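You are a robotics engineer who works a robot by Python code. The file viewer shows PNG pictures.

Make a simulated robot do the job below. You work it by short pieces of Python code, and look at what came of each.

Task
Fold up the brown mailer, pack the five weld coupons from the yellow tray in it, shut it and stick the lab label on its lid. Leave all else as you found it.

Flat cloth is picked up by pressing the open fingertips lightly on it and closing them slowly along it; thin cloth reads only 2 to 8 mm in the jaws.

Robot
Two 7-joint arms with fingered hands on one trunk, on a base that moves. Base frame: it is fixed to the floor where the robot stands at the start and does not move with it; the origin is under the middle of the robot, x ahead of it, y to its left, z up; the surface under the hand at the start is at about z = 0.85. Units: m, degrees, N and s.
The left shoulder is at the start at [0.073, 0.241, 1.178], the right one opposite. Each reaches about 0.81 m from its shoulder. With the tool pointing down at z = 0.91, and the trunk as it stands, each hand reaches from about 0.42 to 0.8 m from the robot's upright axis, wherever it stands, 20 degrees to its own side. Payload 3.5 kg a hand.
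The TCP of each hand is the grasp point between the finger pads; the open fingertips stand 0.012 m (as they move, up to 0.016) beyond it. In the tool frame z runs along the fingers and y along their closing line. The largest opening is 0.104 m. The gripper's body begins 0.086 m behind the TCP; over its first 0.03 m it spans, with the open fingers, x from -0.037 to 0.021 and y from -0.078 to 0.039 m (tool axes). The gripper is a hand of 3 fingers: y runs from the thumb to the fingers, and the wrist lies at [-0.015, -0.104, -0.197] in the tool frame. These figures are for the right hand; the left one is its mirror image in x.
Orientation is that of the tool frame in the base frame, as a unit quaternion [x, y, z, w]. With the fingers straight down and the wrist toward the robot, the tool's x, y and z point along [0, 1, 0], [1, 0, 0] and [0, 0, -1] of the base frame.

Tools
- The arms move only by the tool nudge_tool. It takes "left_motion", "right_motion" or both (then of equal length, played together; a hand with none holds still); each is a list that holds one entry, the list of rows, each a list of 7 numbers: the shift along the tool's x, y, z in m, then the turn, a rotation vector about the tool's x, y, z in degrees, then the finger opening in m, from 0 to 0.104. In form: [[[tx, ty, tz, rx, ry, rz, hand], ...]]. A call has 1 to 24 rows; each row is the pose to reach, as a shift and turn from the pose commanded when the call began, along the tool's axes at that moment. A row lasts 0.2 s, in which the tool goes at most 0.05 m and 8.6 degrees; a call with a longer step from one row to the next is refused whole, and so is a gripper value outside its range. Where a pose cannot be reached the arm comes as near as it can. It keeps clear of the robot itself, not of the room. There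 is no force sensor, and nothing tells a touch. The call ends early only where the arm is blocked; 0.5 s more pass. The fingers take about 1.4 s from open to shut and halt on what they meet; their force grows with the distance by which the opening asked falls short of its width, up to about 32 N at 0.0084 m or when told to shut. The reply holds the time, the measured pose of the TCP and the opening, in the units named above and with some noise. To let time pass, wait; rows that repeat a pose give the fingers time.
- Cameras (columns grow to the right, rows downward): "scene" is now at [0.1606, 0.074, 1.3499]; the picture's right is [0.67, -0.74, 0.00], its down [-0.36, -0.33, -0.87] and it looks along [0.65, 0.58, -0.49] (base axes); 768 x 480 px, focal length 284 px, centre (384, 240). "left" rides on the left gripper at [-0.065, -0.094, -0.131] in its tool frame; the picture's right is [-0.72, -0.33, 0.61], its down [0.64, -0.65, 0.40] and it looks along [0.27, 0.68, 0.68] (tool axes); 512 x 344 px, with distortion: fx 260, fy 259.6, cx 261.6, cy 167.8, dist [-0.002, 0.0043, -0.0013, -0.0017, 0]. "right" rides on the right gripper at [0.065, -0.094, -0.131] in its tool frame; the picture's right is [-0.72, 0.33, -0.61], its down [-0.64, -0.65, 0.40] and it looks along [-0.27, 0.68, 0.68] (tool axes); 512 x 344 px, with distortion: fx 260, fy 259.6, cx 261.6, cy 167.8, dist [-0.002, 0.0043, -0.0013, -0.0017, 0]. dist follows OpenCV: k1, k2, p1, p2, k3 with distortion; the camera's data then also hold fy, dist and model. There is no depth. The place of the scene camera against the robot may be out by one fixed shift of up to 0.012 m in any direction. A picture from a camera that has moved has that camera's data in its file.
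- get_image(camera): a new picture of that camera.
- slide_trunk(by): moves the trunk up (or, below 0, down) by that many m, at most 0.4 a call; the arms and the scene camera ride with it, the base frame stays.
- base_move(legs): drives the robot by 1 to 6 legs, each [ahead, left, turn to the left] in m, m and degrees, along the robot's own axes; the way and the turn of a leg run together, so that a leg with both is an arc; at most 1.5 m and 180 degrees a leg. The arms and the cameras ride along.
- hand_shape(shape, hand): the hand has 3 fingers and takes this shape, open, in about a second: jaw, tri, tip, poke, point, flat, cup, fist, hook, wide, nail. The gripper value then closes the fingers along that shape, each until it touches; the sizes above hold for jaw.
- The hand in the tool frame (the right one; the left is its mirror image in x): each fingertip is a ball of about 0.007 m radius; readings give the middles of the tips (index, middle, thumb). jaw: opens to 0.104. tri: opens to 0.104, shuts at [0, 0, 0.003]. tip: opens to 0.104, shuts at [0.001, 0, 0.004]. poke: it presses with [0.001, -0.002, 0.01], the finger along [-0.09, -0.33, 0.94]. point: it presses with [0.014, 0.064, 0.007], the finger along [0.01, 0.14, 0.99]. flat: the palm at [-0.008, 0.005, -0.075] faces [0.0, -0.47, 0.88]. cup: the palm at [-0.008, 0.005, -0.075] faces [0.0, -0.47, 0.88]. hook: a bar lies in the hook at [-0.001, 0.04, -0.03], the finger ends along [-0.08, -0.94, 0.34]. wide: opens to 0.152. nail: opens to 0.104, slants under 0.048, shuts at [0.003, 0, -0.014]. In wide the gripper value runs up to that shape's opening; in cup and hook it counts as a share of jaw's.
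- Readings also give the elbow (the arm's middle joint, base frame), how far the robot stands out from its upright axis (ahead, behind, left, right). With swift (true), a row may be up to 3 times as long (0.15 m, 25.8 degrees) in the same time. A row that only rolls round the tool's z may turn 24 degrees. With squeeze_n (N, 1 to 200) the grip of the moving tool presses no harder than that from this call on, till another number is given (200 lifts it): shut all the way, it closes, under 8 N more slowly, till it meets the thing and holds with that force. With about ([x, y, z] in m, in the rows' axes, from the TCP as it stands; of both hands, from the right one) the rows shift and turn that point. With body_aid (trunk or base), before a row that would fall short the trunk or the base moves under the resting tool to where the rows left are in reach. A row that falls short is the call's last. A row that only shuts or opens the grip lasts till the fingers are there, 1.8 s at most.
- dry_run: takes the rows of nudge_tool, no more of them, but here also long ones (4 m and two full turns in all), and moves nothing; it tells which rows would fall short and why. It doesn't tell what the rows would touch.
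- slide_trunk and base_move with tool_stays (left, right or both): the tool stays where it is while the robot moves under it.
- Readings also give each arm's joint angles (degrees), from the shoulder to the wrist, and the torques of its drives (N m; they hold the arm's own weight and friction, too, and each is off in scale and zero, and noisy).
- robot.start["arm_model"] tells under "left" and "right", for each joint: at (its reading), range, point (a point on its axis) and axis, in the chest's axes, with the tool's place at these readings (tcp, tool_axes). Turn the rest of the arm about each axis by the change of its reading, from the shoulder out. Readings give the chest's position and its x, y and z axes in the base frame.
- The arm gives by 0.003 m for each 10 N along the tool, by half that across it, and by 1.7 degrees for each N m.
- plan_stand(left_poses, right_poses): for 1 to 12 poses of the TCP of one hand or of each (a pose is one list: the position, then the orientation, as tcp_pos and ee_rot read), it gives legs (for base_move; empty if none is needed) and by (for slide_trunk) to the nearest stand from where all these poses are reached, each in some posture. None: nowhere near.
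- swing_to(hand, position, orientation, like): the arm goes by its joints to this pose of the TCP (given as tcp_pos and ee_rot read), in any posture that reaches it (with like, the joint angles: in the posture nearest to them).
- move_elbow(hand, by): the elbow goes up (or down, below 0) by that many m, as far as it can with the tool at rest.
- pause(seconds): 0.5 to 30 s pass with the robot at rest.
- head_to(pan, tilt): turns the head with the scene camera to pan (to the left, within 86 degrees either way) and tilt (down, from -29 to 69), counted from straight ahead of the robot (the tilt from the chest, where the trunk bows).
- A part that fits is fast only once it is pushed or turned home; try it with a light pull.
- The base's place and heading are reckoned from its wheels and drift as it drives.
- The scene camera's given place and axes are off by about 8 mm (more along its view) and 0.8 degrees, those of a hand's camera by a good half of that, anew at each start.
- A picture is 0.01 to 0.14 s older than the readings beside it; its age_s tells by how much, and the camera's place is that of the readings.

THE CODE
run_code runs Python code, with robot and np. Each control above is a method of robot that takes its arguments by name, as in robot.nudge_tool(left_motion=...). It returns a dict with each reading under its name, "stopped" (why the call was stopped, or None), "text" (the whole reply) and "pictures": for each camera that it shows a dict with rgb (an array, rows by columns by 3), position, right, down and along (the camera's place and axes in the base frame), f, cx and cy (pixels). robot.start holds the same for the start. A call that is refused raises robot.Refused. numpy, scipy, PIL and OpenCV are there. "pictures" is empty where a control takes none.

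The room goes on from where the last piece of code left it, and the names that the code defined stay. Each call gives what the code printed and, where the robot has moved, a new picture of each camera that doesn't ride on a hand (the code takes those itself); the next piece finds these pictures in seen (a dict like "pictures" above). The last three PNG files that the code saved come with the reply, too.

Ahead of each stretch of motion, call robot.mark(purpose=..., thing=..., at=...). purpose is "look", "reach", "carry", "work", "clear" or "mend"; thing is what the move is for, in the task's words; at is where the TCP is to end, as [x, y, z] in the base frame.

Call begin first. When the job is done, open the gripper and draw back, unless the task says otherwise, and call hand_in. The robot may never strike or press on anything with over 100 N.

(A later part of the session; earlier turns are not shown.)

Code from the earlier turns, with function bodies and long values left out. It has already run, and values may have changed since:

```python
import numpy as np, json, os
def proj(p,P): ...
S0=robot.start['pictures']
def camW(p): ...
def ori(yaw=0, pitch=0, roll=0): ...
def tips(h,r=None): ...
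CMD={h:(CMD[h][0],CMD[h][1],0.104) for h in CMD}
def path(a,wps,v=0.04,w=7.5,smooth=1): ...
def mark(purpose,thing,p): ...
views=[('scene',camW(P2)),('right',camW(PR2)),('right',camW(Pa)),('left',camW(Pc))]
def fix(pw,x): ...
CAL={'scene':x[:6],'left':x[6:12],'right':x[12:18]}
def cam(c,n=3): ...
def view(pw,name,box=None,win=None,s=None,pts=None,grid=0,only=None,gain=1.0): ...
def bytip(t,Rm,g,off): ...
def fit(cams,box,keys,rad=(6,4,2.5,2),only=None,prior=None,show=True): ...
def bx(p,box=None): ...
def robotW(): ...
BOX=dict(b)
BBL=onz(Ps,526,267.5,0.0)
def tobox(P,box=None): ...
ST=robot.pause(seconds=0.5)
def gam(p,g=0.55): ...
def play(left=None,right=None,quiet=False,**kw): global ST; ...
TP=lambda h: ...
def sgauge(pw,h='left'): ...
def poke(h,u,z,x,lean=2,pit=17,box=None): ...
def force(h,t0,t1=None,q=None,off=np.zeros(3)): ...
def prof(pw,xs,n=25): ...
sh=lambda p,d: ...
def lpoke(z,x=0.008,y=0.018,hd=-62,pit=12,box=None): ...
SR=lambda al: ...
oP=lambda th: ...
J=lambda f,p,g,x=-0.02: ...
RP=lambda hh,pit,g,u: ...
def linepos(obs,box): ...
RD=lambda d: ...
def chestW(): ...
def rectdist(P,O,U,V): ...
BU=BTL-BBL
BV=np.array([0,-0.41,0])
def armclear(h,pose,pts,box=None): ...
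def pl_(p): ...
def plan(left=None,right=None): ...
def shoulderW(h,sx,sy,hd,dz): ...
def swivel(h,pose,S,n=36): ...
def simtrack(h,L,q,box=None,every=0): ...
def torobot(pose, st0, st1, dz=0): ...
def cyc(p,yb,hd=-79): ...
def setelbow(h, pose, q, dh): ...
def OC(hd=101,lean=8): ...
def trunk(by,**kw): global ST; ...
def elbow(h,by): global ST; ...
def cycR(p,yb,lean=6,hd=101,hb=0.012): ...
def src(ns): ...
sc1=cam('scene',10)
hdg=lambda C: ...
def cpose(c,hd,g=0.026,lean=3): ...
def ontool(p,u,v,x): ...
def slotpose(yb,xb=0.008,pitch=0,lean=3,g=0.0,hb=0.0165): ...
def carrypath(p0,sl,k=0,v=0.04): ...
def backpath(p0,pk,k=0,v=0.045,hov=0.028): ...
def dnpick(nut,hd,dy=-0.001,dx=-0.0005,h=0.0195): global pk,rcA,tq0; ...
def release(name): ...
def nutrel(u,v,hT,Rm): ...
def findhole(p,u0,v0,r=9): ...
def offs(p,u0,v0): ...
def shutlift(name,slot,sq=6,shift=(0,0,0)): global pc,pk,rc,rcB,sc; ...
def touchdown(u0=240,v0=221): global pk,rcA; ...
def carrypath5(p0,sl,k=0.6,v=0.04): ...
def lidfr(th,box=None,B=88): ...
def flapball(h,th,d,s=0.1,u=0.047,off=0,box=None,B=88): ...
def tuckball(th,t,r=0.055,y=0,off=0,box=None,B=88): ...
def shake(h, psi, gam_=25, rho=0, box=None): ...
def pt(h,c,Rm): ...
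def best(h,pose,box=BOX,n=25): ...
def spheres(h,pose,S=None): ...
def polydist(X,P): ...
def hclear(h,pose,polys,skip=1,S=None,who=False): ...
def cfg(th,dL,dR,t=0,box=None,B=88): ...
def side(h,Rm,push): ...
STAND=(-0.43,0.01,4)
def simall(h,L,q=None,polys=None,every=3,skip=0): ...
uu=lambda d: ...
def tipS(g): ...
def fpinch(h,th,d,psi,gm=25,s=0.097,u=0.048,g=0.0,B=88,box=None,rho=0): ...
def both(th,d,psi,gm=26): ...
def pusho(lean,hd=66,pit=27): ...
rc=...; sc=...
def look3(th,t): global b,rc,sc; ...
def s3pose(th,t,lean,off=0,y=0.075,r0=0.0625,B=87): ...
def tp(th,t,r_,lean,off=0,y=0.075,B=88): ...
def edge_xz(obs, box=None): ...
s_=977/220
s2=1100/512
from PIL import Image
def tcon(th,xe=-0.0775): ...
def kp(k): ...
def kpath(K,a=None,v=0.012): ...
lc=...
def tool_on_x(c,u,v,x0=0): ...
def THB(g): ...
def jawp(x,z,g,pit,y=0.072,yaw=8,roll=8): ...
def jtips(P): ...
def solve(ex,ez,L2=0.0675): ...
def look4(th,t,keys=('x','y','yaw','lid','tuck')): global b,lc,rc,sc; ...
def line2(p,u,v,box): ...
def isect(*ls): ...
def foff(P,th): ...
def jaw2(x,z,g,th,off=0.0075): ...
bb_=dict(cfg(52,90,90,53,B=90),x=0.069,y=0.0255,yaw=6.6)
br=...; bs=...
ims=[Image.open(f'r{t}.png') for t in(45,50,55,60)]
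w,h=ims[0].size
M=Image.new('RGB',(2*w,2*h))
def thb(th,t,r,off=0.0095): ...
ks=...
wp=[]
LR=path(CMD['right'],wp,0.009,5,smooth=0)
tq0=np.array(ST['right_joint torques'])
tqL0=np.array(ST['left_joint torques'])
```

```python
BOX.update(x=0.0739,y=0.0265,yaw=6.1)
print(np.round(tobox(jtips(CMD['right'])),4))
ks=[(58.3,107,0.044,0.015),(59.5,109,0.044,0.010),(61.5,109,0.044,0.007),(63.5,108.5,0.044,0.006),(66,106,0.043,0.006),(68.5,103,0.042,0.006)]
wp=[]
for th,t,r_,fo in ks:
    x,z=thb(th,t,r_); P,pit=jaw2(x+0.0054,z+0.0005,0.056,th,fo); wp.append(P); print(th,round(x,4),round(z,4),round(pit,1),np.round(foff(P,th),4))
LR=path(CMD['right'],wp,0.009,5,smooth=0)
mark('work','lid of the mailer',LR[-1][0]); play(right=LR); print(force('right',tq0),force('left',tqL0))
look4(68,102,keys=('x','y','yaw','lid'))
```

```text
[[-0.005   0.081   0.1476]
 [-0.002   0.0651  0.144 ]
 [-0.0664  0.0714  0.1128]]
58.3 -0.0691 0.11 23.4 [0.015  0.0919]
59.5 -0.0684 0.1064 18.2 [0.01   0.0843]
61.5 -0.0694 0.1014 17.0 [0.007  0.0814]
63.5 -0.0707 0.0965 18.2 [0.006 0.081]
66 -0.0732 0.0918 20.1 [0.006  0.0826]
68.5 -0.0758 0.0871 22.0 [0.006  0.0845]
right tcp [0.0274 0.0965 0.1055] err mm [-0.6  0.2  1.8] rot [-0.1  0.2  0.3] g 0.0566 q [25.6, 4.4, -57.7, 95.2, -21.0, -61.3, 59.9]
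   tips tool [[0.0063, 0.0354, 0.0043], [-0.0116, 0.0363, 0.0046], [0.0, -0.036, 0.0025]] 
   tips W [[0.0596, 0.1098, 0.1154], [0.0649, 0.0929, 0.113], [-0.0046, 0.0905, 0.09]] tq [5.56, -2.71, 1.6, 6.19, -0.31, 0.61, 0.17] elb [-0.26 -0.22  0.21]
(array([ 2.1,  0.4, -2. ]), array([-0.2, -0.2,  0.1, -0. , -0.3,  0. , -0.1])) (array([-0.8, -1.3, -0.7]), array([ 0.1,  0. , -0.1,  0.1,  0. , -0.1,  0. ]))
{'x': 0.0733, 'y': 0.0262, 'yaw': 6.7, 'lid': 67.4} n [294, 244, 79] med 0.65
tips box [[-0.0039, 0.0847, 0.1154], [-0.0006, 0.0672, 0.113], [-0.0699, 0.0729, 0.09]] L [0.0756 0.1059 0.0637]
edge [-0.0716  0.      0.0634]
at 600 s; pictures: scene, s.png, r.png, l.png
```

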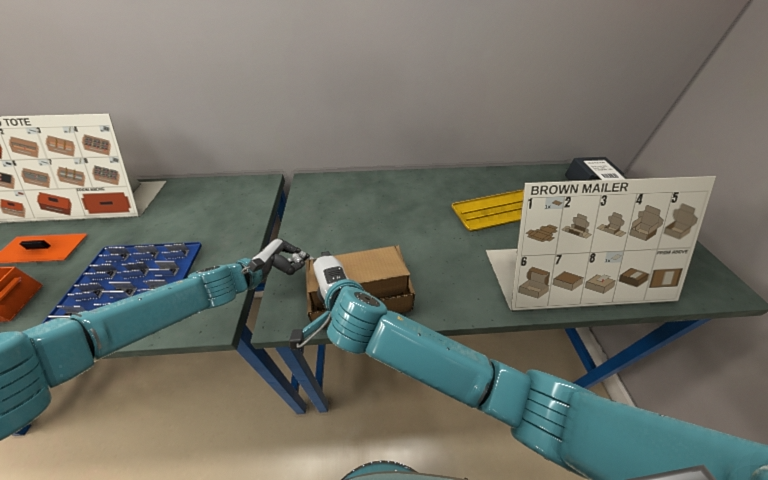

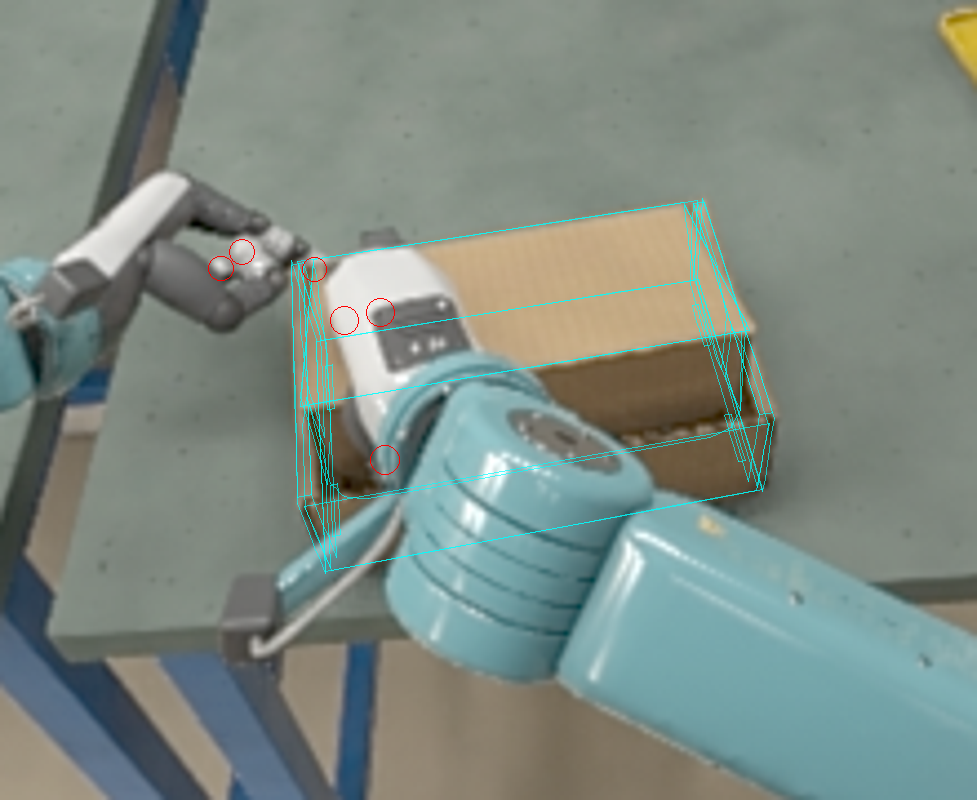

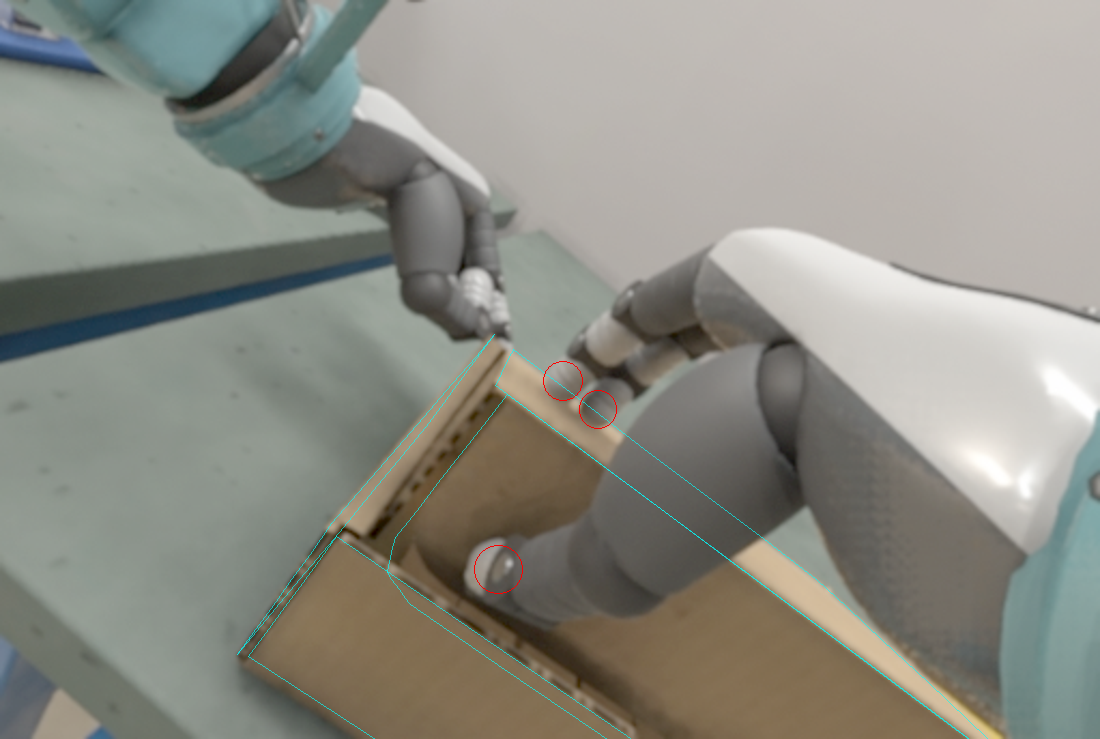

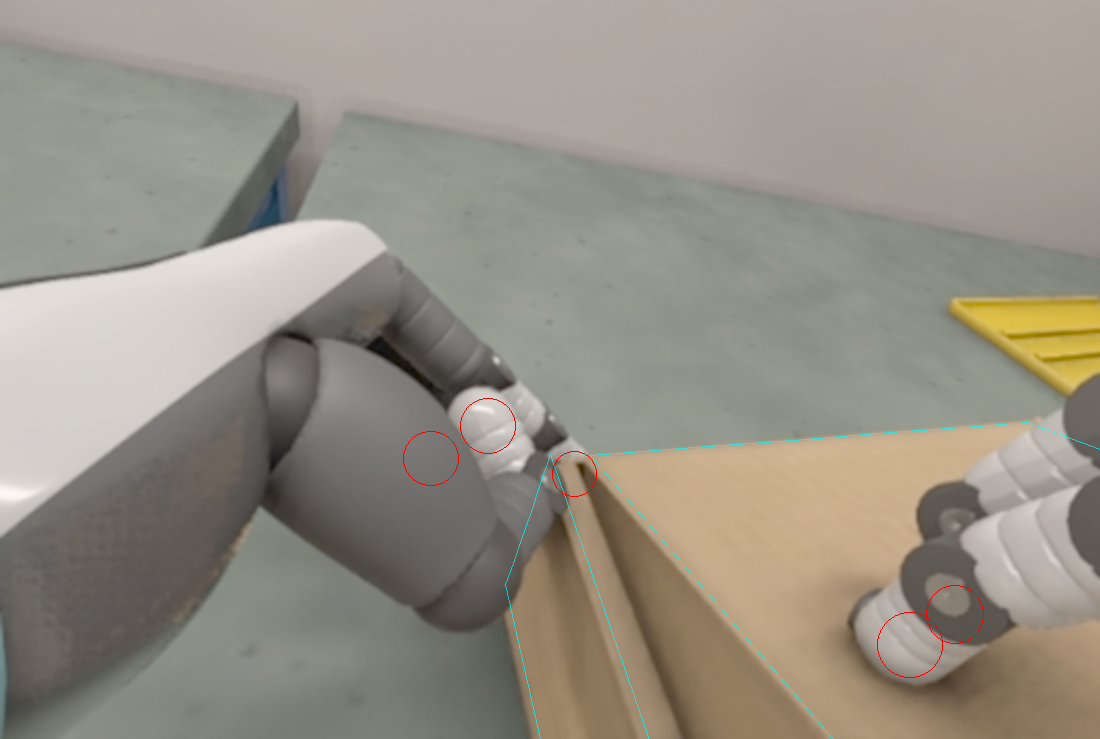

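```python
BOX.update(x=0.0733,y=0.0262,yaw=6.5)
def fing(th,s,off,g,pit,y=0.066):
    Hb,es,en=lidfr(th,B=90); return bytip(bx(Hb+s*es-off*en+[0,y,0]),ori(BOX['yaw']+8,pit,8),g,[-0.011,g/2+0.007,0.0045])
print(np.round(tobox(jtips(CMD['right'])),4),foff(CMD['right'],68.5))
wp=[fing(68.5,0.0845,0.006,0.066,20),fing(69,0.0845,0.006,0.076,17),fing(70,0.0845,0.006,0.086,15),fing(74,0.0845,0.006,0.09,14),fing(79,0.0845,0.006,0.09,13),fing(84,0.0845,0.006,0.09,12),fing(88,0.0845,0.006,0.09,11),fing(90.5,0.0845,0.0055,0.09,11)]
for P in wp: print(np.round(tobox(jtips(P))[1:],4).tolist())
mark('work','lid of the mailer',wp[-1][0]); play(right=wp); print(force('right',tq0),force('left',tqL0))
look4(89,90,keys=('x','y','yaw','lid'))
```

```text
[[-0.0043  0.0832  0.1147]
 [-0.0016  0.0672  0.1111]
 [-0.0693  0.0727  0.0876]] (np.float64(0.006402341988632238), np.float64(0.0834851775706915))
[[-0.0027, 0.066, 0.1111], [-0.0806, 0.0697, 0.0865]]
[[-0.003, 0.066, 0.1104], [-0.0916, 0.0681, 0.087]]
[[-0.0036, 0.066, 0.109], [-0.1026, 0.0666, 0.0861]]
[[-0.0058, 0.066, 0.1036], [-0.1091, 0.0659, 0.0814]]
[[-0.0081, 0.066, 0.0965], [-0.1116, 0.0656, 0.0761]]
[[-0.0097, 0.066, 0.0893], [-0.1136, 0.0653, 0.0707]]
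[[-0.0105, 0.066, 0.0834], [-0.1147, 0.065, 0.0666]]
[[-0.0108, 0.066, 0.0793], [-0.115, 0.065, 0.0624]]
right tcp [0.0025 0.0907 0.079 ] err mm [0.6 1.9 3.7] rot [-0.  -0.7  0.3] g 0.0917 q [25.6, 4.8, -56.7, 95.5, -10.4, -66.1, 54.1]
   tips tool [[0.0059, 0.0522, 0.0037], [-0.011, 0.0554, 0.0033], [-0.0001, -0.0526, 0.0028]] 
   tips W [[0.0514, 0.1088, 0.0867], [0.0587, 0.0933, 0.0854], [-0.0471, 0.0793, 0.0657]] tq [4.0, -1.17, 0.28, 3.89, 0.4, -0.49, 0.15] elb [-0.26 -0.23  0.21]
(array([ 2.5,  0.6, -7.9]), array([-0.8, -0.2,  0.7,  0.2, -0.7,  0.6, -0.2])) (array([ 2.3, -1. , -1.6]), array([ 0.1,  0. , -0.1,  0.1, -0. , -0.1, -0. ]))
{'x': 0.0712, 'y': 0.0252, 'yaw': 7.6, 'lid': 89.2} n [331, 238, 98] med 0.69
tips box [[-0.0085, 0.0855, 0.0867], [-0.0034, 0.0691, 0.0854], [-0.1101, 0.0693, 0.0657]] L [0.0809 0.1042 0.0635]
edge [-0.0712  0.      0.009 ]
at 602 s; pictures: scene, s.png, r.png, l.png
```

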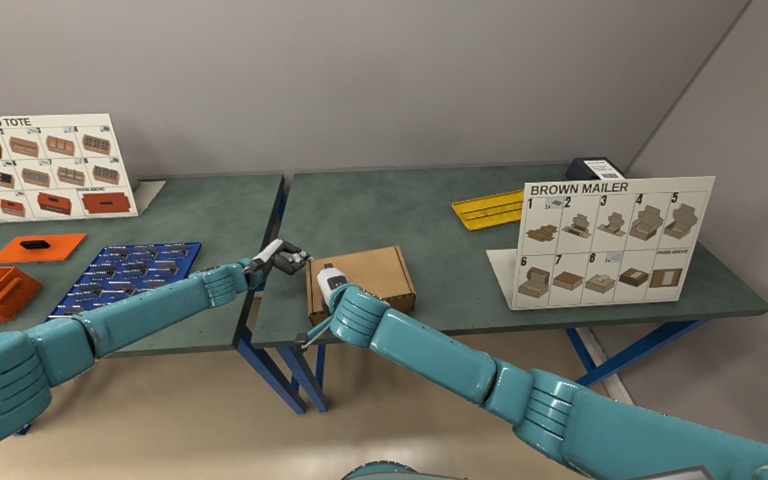

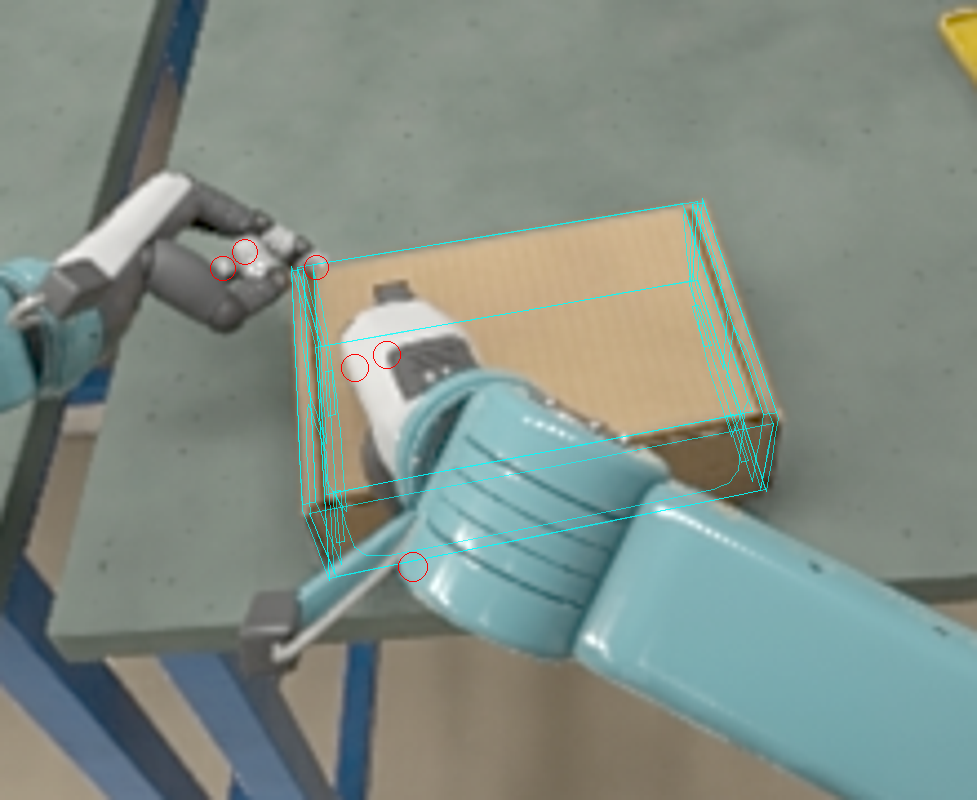

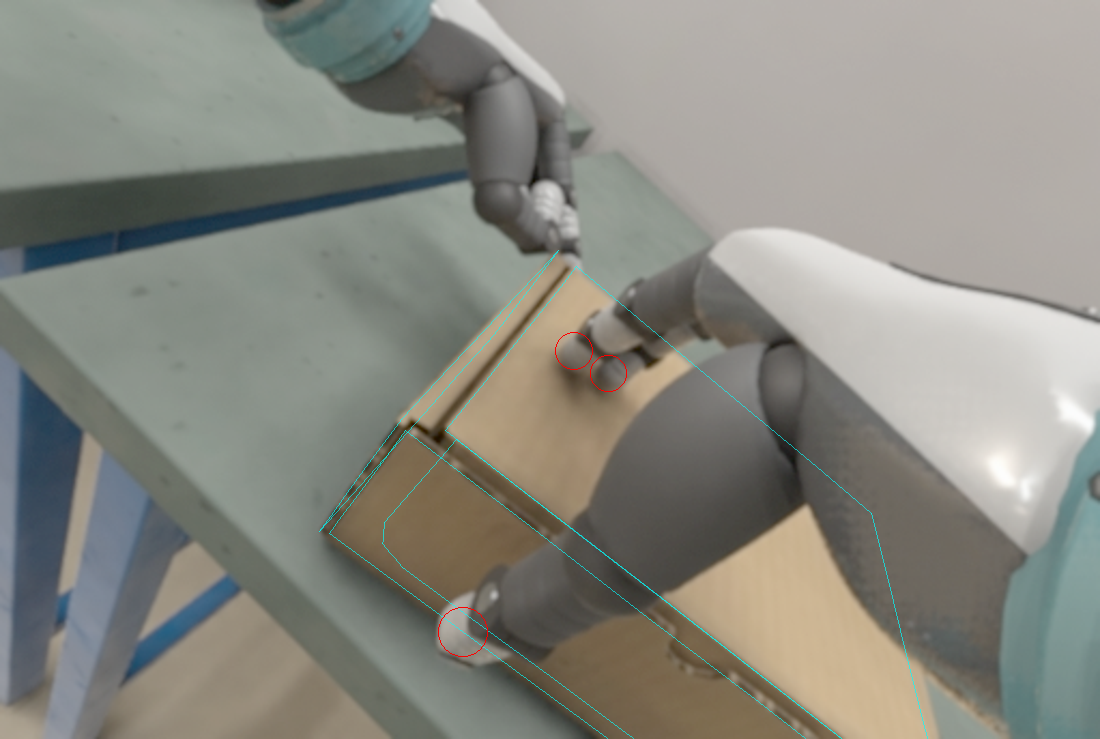

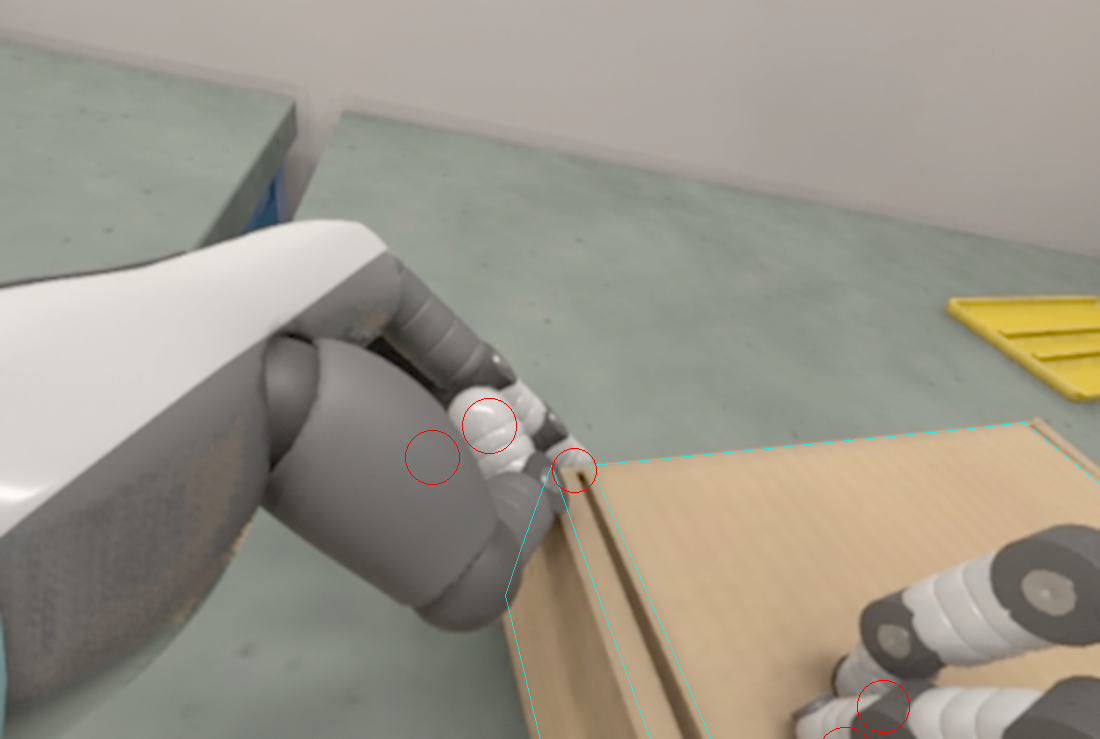

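```python
c=CMD['right']; wp=[(c[0]+[0,0,-d],c[1],c[2]) for d in(0.003,0.006)]
mark('work','lid of the mailer',wp[-1][0]); play(right=wp); print(force('right',tq0))
BOX.update(x=0.0712,y=0.0252,yaw=7.6); look4(90.5,90,keys=('x','y','yaw','lid'))
view(gam(rc,0.5),'r.png',None,win=(140,110,400,344))
```

```text
right tcp [0.0037 0.089  0.0774] err mm [1.7 0.2 8.1] rot [ 0.1 -1.1  0.3] g 0.0897 q [25.2, 4.8, -56.8, 94.8, -11.3, -65.0, 54.5]
   tips tool [[0.0059, 0.0522, 0.0037], [-0.0104, 0.0514, 0.0037], [-0.0001, -0.0526, 0.0028]] 
   tips W [[0.0525, 0.1071, 0.0854], [0.0559, 0.0913, 0.083], [-0.0459, 0.0776, 0.0638]] tq [2.55, -1.02, -0.06, 2.08, 0.67, -0.86, 0.09] elb [-0.26 -0.23  0.21]
(array([  4.9,   3.4, -13.5]), array([-0.6,  0.1,  0.4,  0.2, -0.7,  0.9, -0.1]))
{'x': 0.0711, 'y': 0.0251, 'yaw': 7.6, 'lid': 92.9} n [331, 239, 98] med 0.72
tips box [[-0.0075, 0.0837, 0.0854], [-0.0062, 0.0676, 0.083], [-0.109, 0.0676, 0.0638]] L [0.0806 0.1042 0.0637]
edge [-0.0667  0.     -0.0002]
at 603 s; pictures: scene, s.png, l.png, r.png
```

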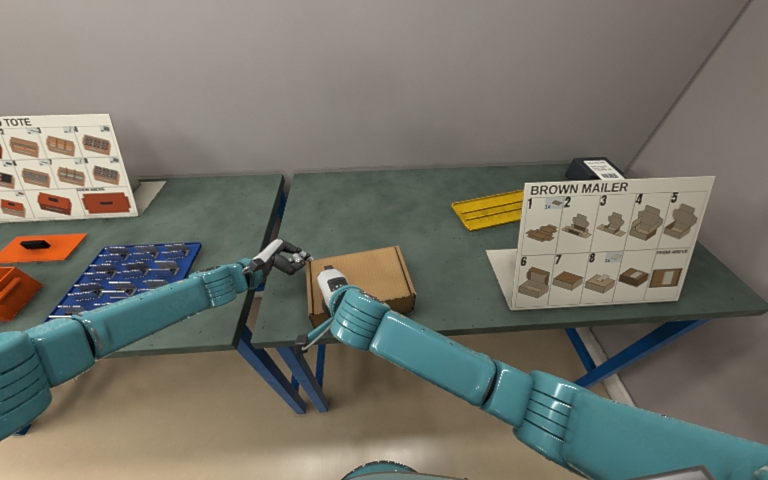

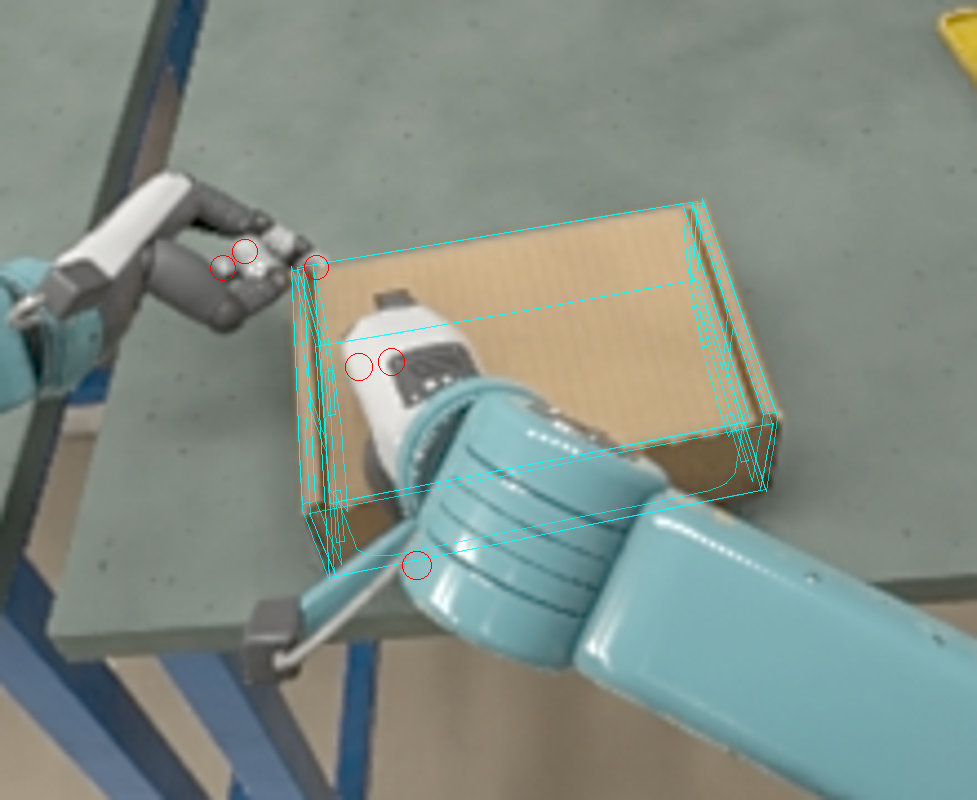

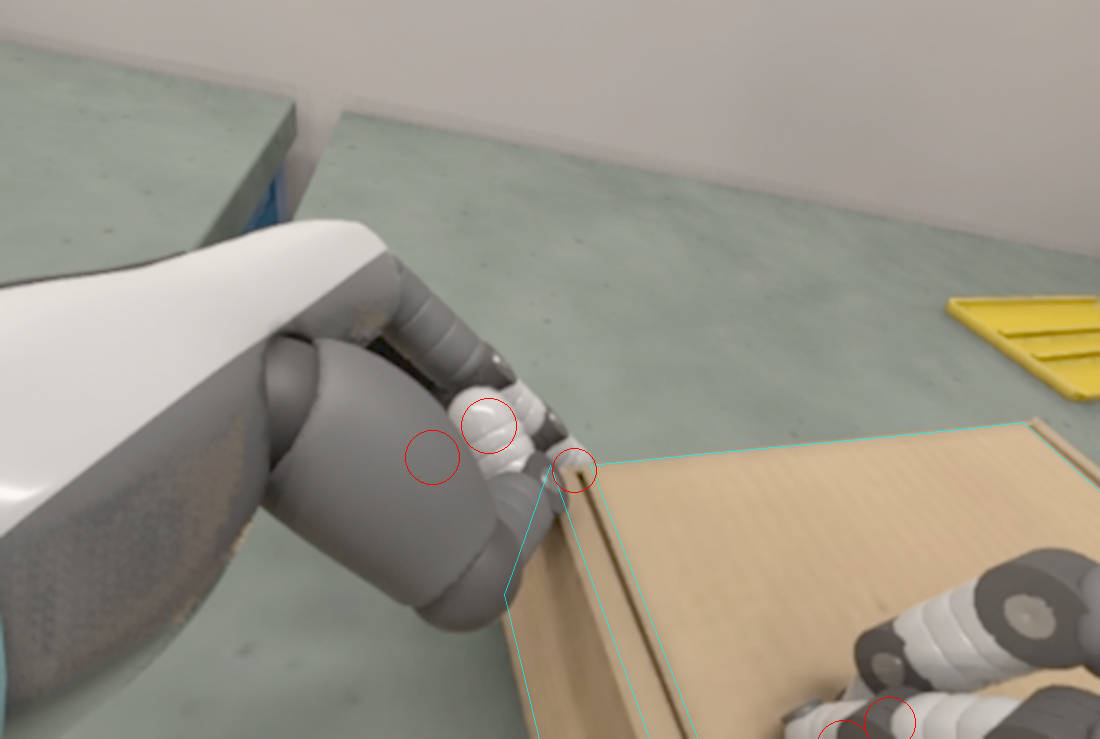

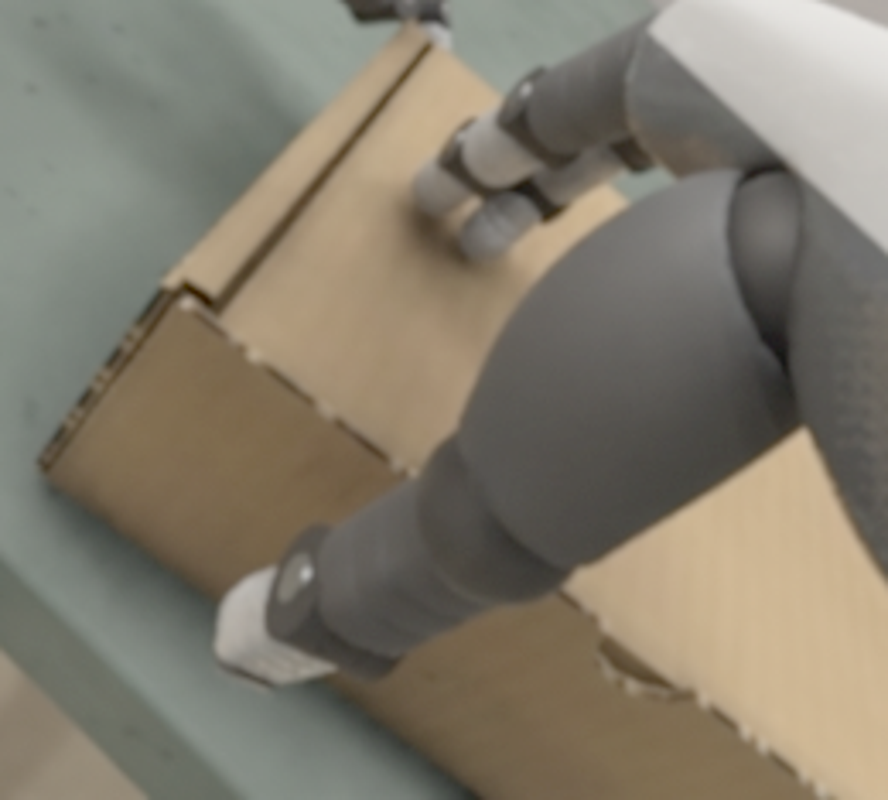

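```python
sc=cam('scene',10)
view(sc,'a.png',None,win=(555,145,645,200),grid=10)
view(sc,'b.png',None,win=(500,240,700,315))
src(['drive','leg_to','robotW','plan','trunk','elbow','head','ortho','planeview','torobot','simtrack','setelbow','chestW','cam'])
print(robotW(),BBL,BU,BV,STAND)
```

```text
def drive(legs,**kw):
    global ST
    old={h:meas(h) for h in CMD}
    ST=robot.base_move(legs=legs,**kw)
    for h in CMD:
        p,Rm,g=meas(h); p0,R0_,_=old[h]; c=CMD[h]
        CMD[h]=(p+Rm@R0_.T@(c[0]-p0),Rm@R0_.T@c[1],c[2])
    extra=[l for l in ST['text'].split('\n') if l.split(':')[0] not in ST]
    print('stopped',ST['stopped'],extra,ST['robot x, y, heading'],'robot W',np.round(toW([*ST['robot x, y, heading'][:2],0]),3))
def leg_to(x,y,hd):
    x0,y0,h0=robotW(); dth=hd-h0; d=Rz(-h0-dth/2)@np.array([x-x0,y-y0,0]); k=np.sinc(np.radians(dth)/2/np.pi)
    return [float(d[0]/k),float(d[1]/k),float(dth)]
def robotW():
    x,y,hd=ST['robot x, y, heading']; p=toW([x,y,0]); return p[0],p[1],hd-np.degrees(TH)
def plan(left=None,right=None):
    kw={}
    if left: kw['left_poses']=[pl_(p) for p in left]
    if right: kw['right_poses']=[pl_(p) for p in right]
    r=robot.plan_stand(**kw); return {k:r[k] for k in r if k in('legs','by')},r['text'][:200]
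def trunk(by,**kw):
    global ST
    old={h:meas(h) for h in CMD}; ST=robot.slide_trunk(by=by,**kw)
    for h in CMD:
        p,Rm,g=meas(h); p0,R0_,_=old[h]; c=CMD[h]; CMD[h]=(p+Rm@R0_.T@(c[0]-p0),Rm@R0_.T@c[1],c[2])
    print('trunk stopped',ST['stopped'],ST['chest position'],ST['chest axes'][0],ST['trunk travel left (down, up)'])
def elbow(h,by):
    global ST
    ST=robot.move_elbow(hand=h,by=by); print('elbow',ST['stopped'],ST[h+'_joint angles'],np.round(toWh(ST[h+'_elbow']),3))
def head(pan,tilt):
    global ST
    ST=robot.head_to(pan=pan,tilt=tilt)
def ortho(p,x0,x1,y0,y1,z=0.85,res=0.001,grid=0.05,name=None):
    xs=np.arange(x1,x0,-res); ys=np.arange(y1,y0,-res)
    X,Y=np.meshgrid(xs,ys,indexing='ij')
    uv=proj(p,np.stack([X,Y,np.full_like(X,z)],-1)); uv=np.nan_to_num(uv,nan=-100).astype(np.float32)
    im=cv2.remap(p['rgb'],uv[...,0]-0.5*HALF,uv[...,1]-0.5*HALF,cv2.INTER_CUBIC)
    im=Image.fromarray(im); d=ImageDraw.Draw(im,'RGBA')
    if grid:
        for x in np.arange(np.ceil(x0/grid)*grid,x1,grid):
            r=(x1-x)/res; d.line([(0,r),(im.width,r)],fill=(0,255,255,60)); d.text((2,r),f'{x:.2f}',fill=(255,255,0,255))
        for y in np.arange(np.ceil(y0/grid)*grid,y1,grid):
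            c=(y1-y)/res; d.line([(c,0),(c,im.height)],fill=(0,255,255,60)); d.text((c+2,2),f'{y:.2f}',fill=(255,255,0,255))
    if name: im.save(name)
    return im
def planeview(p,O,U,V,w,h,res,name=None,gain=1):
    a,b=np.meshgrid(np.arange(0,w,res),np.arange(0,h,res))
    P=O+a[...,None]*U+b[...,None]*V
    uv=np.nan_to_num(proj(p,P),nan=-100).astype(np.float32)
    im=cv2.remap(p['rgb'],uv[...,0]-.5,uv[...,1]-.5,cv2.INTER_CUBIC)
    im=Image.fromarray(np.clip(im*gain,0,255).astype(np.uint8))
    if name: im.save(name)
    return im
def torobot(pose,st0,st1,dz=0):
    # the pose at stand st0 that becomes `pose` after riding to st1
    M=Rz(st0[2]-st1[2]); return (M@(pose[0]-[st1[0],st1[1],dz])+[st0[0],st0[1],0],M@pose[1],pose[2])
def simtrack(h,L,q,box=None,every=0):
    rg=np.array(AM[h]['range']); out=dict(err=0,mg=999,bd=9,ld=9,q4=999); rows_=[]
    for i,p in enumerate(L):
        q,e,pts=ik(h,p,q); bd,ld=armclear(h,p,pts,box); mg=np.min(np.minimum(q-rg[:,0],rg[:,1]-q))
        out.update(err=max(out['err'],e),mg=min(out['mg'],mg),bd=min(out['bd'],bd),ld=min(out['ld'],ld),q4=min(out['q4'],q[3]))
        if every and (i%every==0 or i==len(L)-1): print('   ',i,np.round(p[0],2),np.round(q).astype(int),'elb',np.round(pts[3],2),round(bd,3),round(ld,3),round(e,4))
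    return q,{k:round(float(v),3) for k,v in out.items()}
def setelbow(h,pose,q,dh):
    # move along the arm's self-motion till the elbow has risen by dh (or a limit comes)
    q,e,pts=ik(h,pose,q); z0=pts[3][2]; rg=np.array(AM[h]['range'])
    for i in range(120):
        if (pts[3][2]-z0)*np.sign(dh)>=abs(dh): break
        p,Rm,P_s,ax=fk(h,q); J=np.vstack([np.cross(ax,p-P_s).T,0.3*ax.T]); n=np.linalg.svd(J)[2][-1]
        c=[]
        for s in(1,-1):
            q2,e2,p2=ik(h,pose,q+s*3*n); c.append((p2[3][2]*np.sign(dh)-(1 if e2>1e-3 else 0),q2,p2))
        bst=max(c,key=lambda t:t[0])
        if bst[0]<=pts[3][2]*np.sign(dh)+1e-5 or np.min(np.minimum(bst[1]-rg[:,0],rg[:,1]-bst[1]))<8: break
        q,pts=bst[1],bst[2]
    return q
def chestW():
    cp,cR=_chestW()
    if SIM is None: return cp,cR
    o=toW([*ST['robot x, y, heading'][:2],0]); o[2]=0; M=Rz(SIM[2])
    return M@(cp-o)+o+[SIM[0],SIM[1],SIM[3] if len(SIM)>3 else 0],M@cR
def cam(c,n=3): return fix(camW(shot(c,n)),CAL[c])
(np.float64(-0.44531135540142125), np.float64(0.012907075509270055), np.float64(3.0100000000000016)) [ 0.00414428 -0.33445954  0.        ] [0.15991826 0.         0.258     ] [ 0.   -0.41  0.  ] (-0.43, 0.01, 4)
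at 603 s; pictures: a.png, b.png
```

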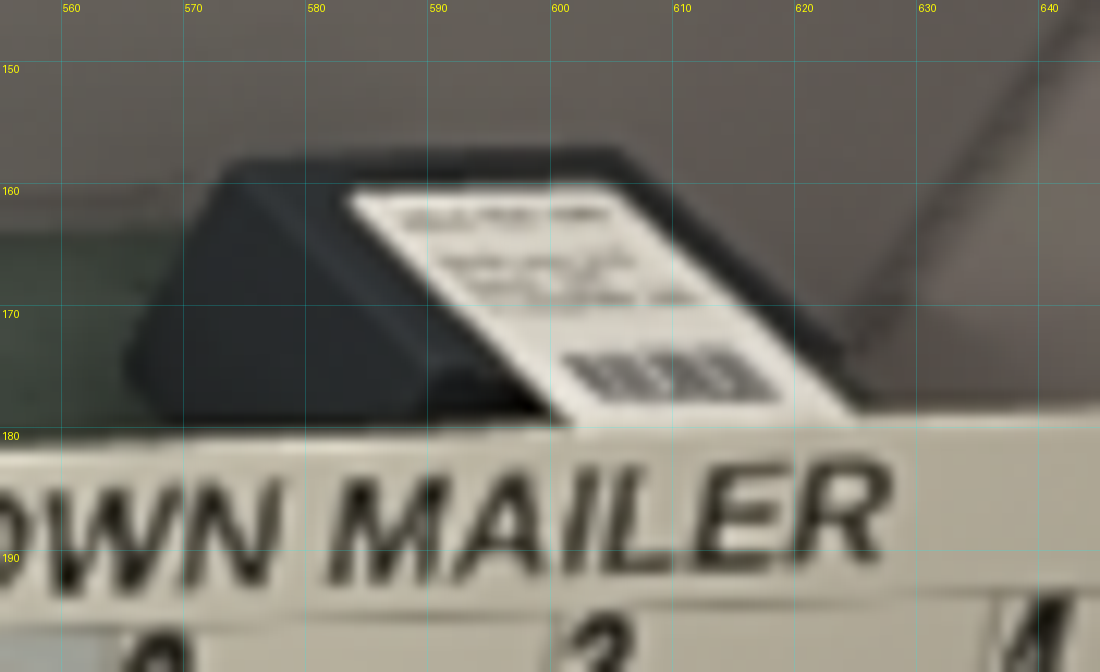

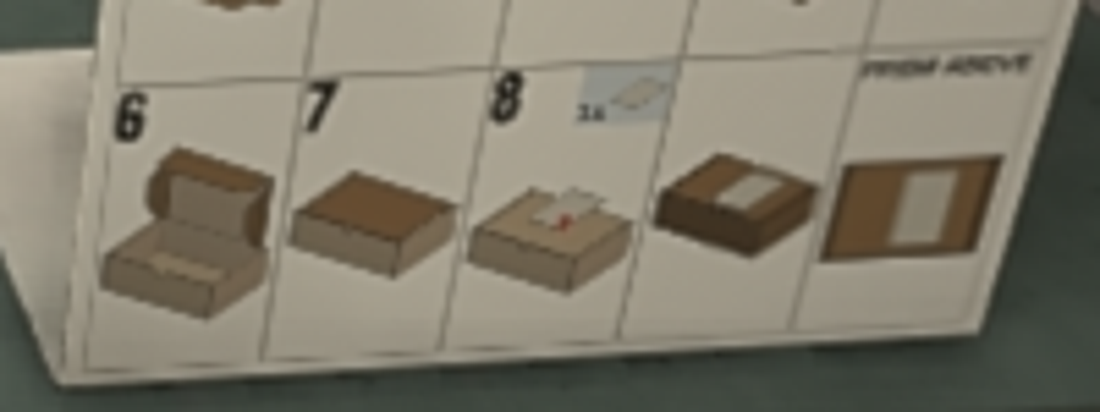

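```python
def iscam(o): return isinstance(o,dict) and 'rgb' in o and 'position' in o
found=[]
def scan(n,o,d=0):
    if iscam(o): found.append((n,o)); return
    if d<2:
        if isinstance(o,dict):
            for k,v in list(o.items())[:30]: scan(f'{n}[{k!r}]',v,d+1)
        elif isinstance(o,(list,tuple)) and len(o)<40:
            for k,v in enumerate(o): scan(f'{n}[{k}]',v,d+1)
for k,v in list(globals().items()):
    if not k.startswith('__') and k!='found': scan(k,v)
LB=np.array([0.45,-0.785,0.07])
for n,o in found:
    try:
        uv=proj(o,LB); print(n,o['rgb'].shape[:2],np.round(o['position'],2),np.round(uv))
    except Exception as e: print(n,'x')
src(['camW','fix','toW','toWh'])
```

```text
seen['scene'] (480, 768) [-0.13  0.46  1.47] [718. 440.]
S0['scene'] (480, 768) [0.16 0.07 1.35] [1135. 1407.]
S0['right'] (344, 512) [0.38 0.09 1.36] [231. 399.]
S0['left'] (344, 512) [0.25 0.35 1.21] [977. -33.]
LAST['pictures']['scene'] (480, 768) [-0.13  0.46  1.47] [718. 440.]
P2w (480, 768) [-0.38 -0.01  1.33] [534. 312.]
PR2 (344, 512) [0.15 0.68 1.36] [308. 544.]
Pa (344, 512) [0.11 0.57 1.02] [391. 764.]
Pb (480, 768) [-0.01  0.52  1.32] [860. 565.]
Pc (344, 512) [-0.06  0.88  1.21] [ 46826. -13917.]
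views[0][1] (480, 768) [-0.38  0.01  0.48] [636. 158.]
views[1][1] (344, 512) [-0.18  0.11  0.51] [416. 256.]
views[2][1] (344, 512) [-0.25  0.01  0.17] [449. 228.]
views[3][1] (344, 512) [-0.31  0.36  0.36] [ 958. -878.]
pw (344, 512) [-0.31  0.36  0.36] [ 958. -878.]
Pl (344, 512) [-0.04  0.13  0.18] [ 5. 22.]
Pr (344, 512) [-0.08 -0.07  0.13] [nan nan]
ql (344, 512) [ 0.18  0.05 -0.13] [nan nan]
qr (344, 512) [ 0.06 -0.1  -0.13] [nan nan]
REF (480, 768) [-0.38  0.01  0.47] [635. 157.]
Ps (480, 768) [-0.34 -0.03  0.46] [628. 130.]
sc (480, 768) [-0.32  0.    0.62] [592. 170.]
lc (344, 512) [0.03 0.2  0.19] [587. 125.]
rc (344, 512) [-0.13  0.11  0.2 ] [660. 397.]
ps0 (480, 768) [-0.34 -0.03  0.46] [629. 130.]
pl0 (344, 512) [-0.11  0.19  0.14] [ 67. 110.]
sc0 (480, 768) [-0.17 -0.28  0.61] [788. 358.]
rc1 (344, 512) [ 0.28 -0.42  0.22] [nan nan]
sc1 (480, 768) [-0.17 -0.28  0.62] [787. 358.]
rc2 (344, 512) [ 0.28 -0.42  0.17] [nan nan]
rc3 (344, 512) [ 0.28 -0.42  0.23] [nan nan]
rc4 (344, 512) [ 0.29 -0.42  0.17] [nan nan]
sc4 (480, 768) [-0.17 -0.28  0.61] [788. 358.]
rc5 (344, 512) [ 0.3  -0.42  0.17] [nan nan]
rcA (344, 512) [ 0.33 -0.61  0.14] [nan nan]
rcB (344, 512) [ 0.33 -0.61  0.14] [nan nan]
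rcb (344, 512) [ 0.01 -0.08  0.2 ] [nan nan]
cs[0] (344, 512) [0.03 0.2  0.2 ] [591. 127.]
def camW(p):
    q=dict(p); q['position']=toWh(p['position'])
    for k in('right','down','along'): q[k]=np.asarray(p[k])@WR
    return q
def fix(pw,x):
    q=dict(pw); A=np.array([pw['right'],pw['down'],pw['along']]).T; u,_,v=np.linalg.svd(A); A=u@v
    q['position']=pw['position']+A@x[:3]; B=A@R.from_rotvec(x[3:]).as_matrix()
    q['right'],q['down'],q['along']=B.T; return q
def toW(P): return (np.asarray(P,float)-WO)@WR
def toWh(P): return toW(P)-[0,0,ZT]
at 603 s; pictures: none, as the robot has not moved
```

```python
view(views[1][1],'a.png',None,win=(350,190,490,320),grid=10)
view(sc1,'b.png',None,win=(560,220,768,480),grid=20)
view(camW(S0['right']),'c.png',None); print(proj(camW(S0['right']),LB),proj(camW(S0['scene']),LB),proj(camW(S0['left']),LB))
```

```text
[240.62406537 128.30240492] [614.90062039 299.115143  ] [366.27039425 -81.12313125]
at 603 s; pictures: a.png, b.png, c.png
```

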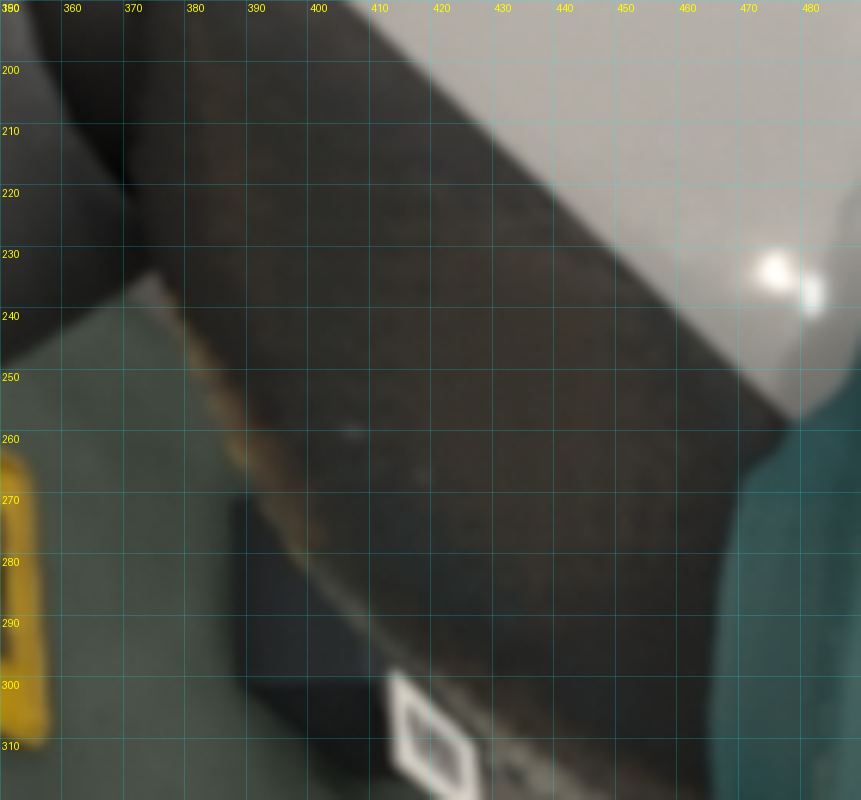

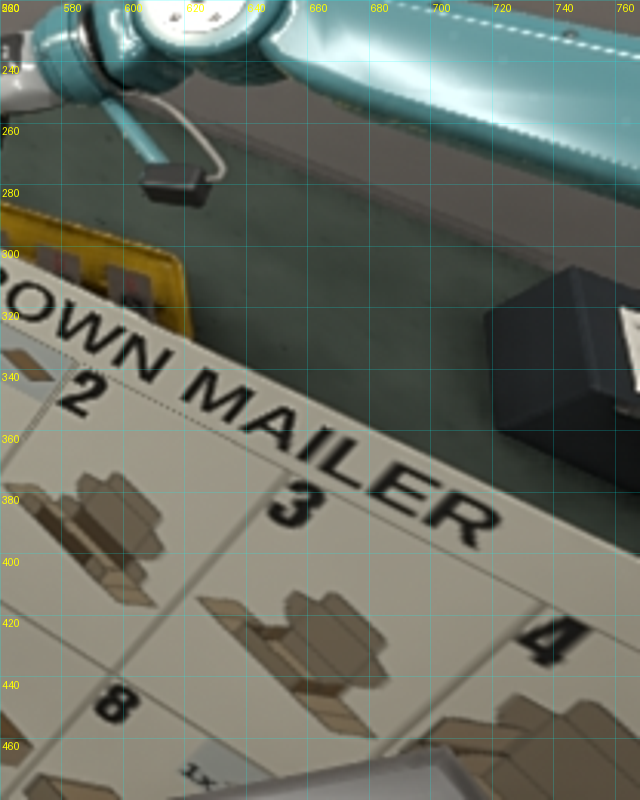

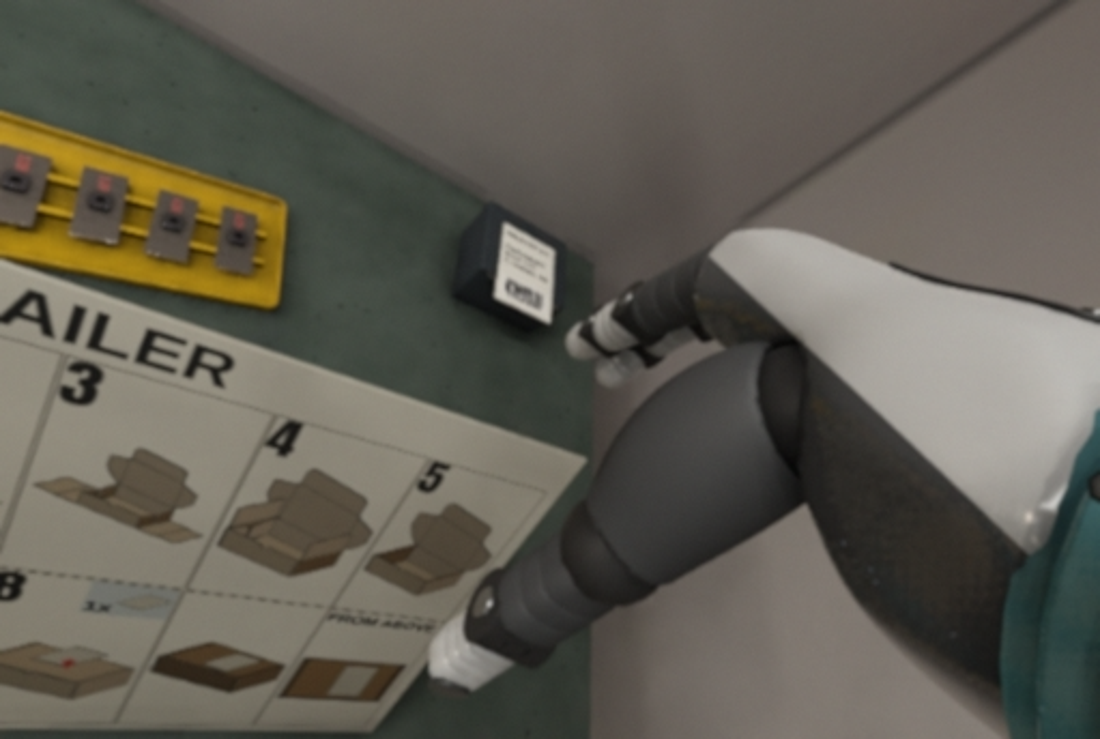

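```python
r0=fix(camW(S0['right']),CAL['right']); s0=fix(camW(S0['scene']),CAL['scene'])
view(r0,'a.png',None,win=(200,85,280,165),grid=5)
view(s0,'b.png',None,win=(440,200,768,480),grid=20)
view(sc,'c.png',None,win=(470,150,768,330),grid=10)
print(np.round(r0['position'],3),np.round(s0['position'],3))
```

```text
[ 0.017 -0.528  0.511] [-0.191 -0.467  0.493]
at 603 s; pictures: a.png, b.png, c.png
```

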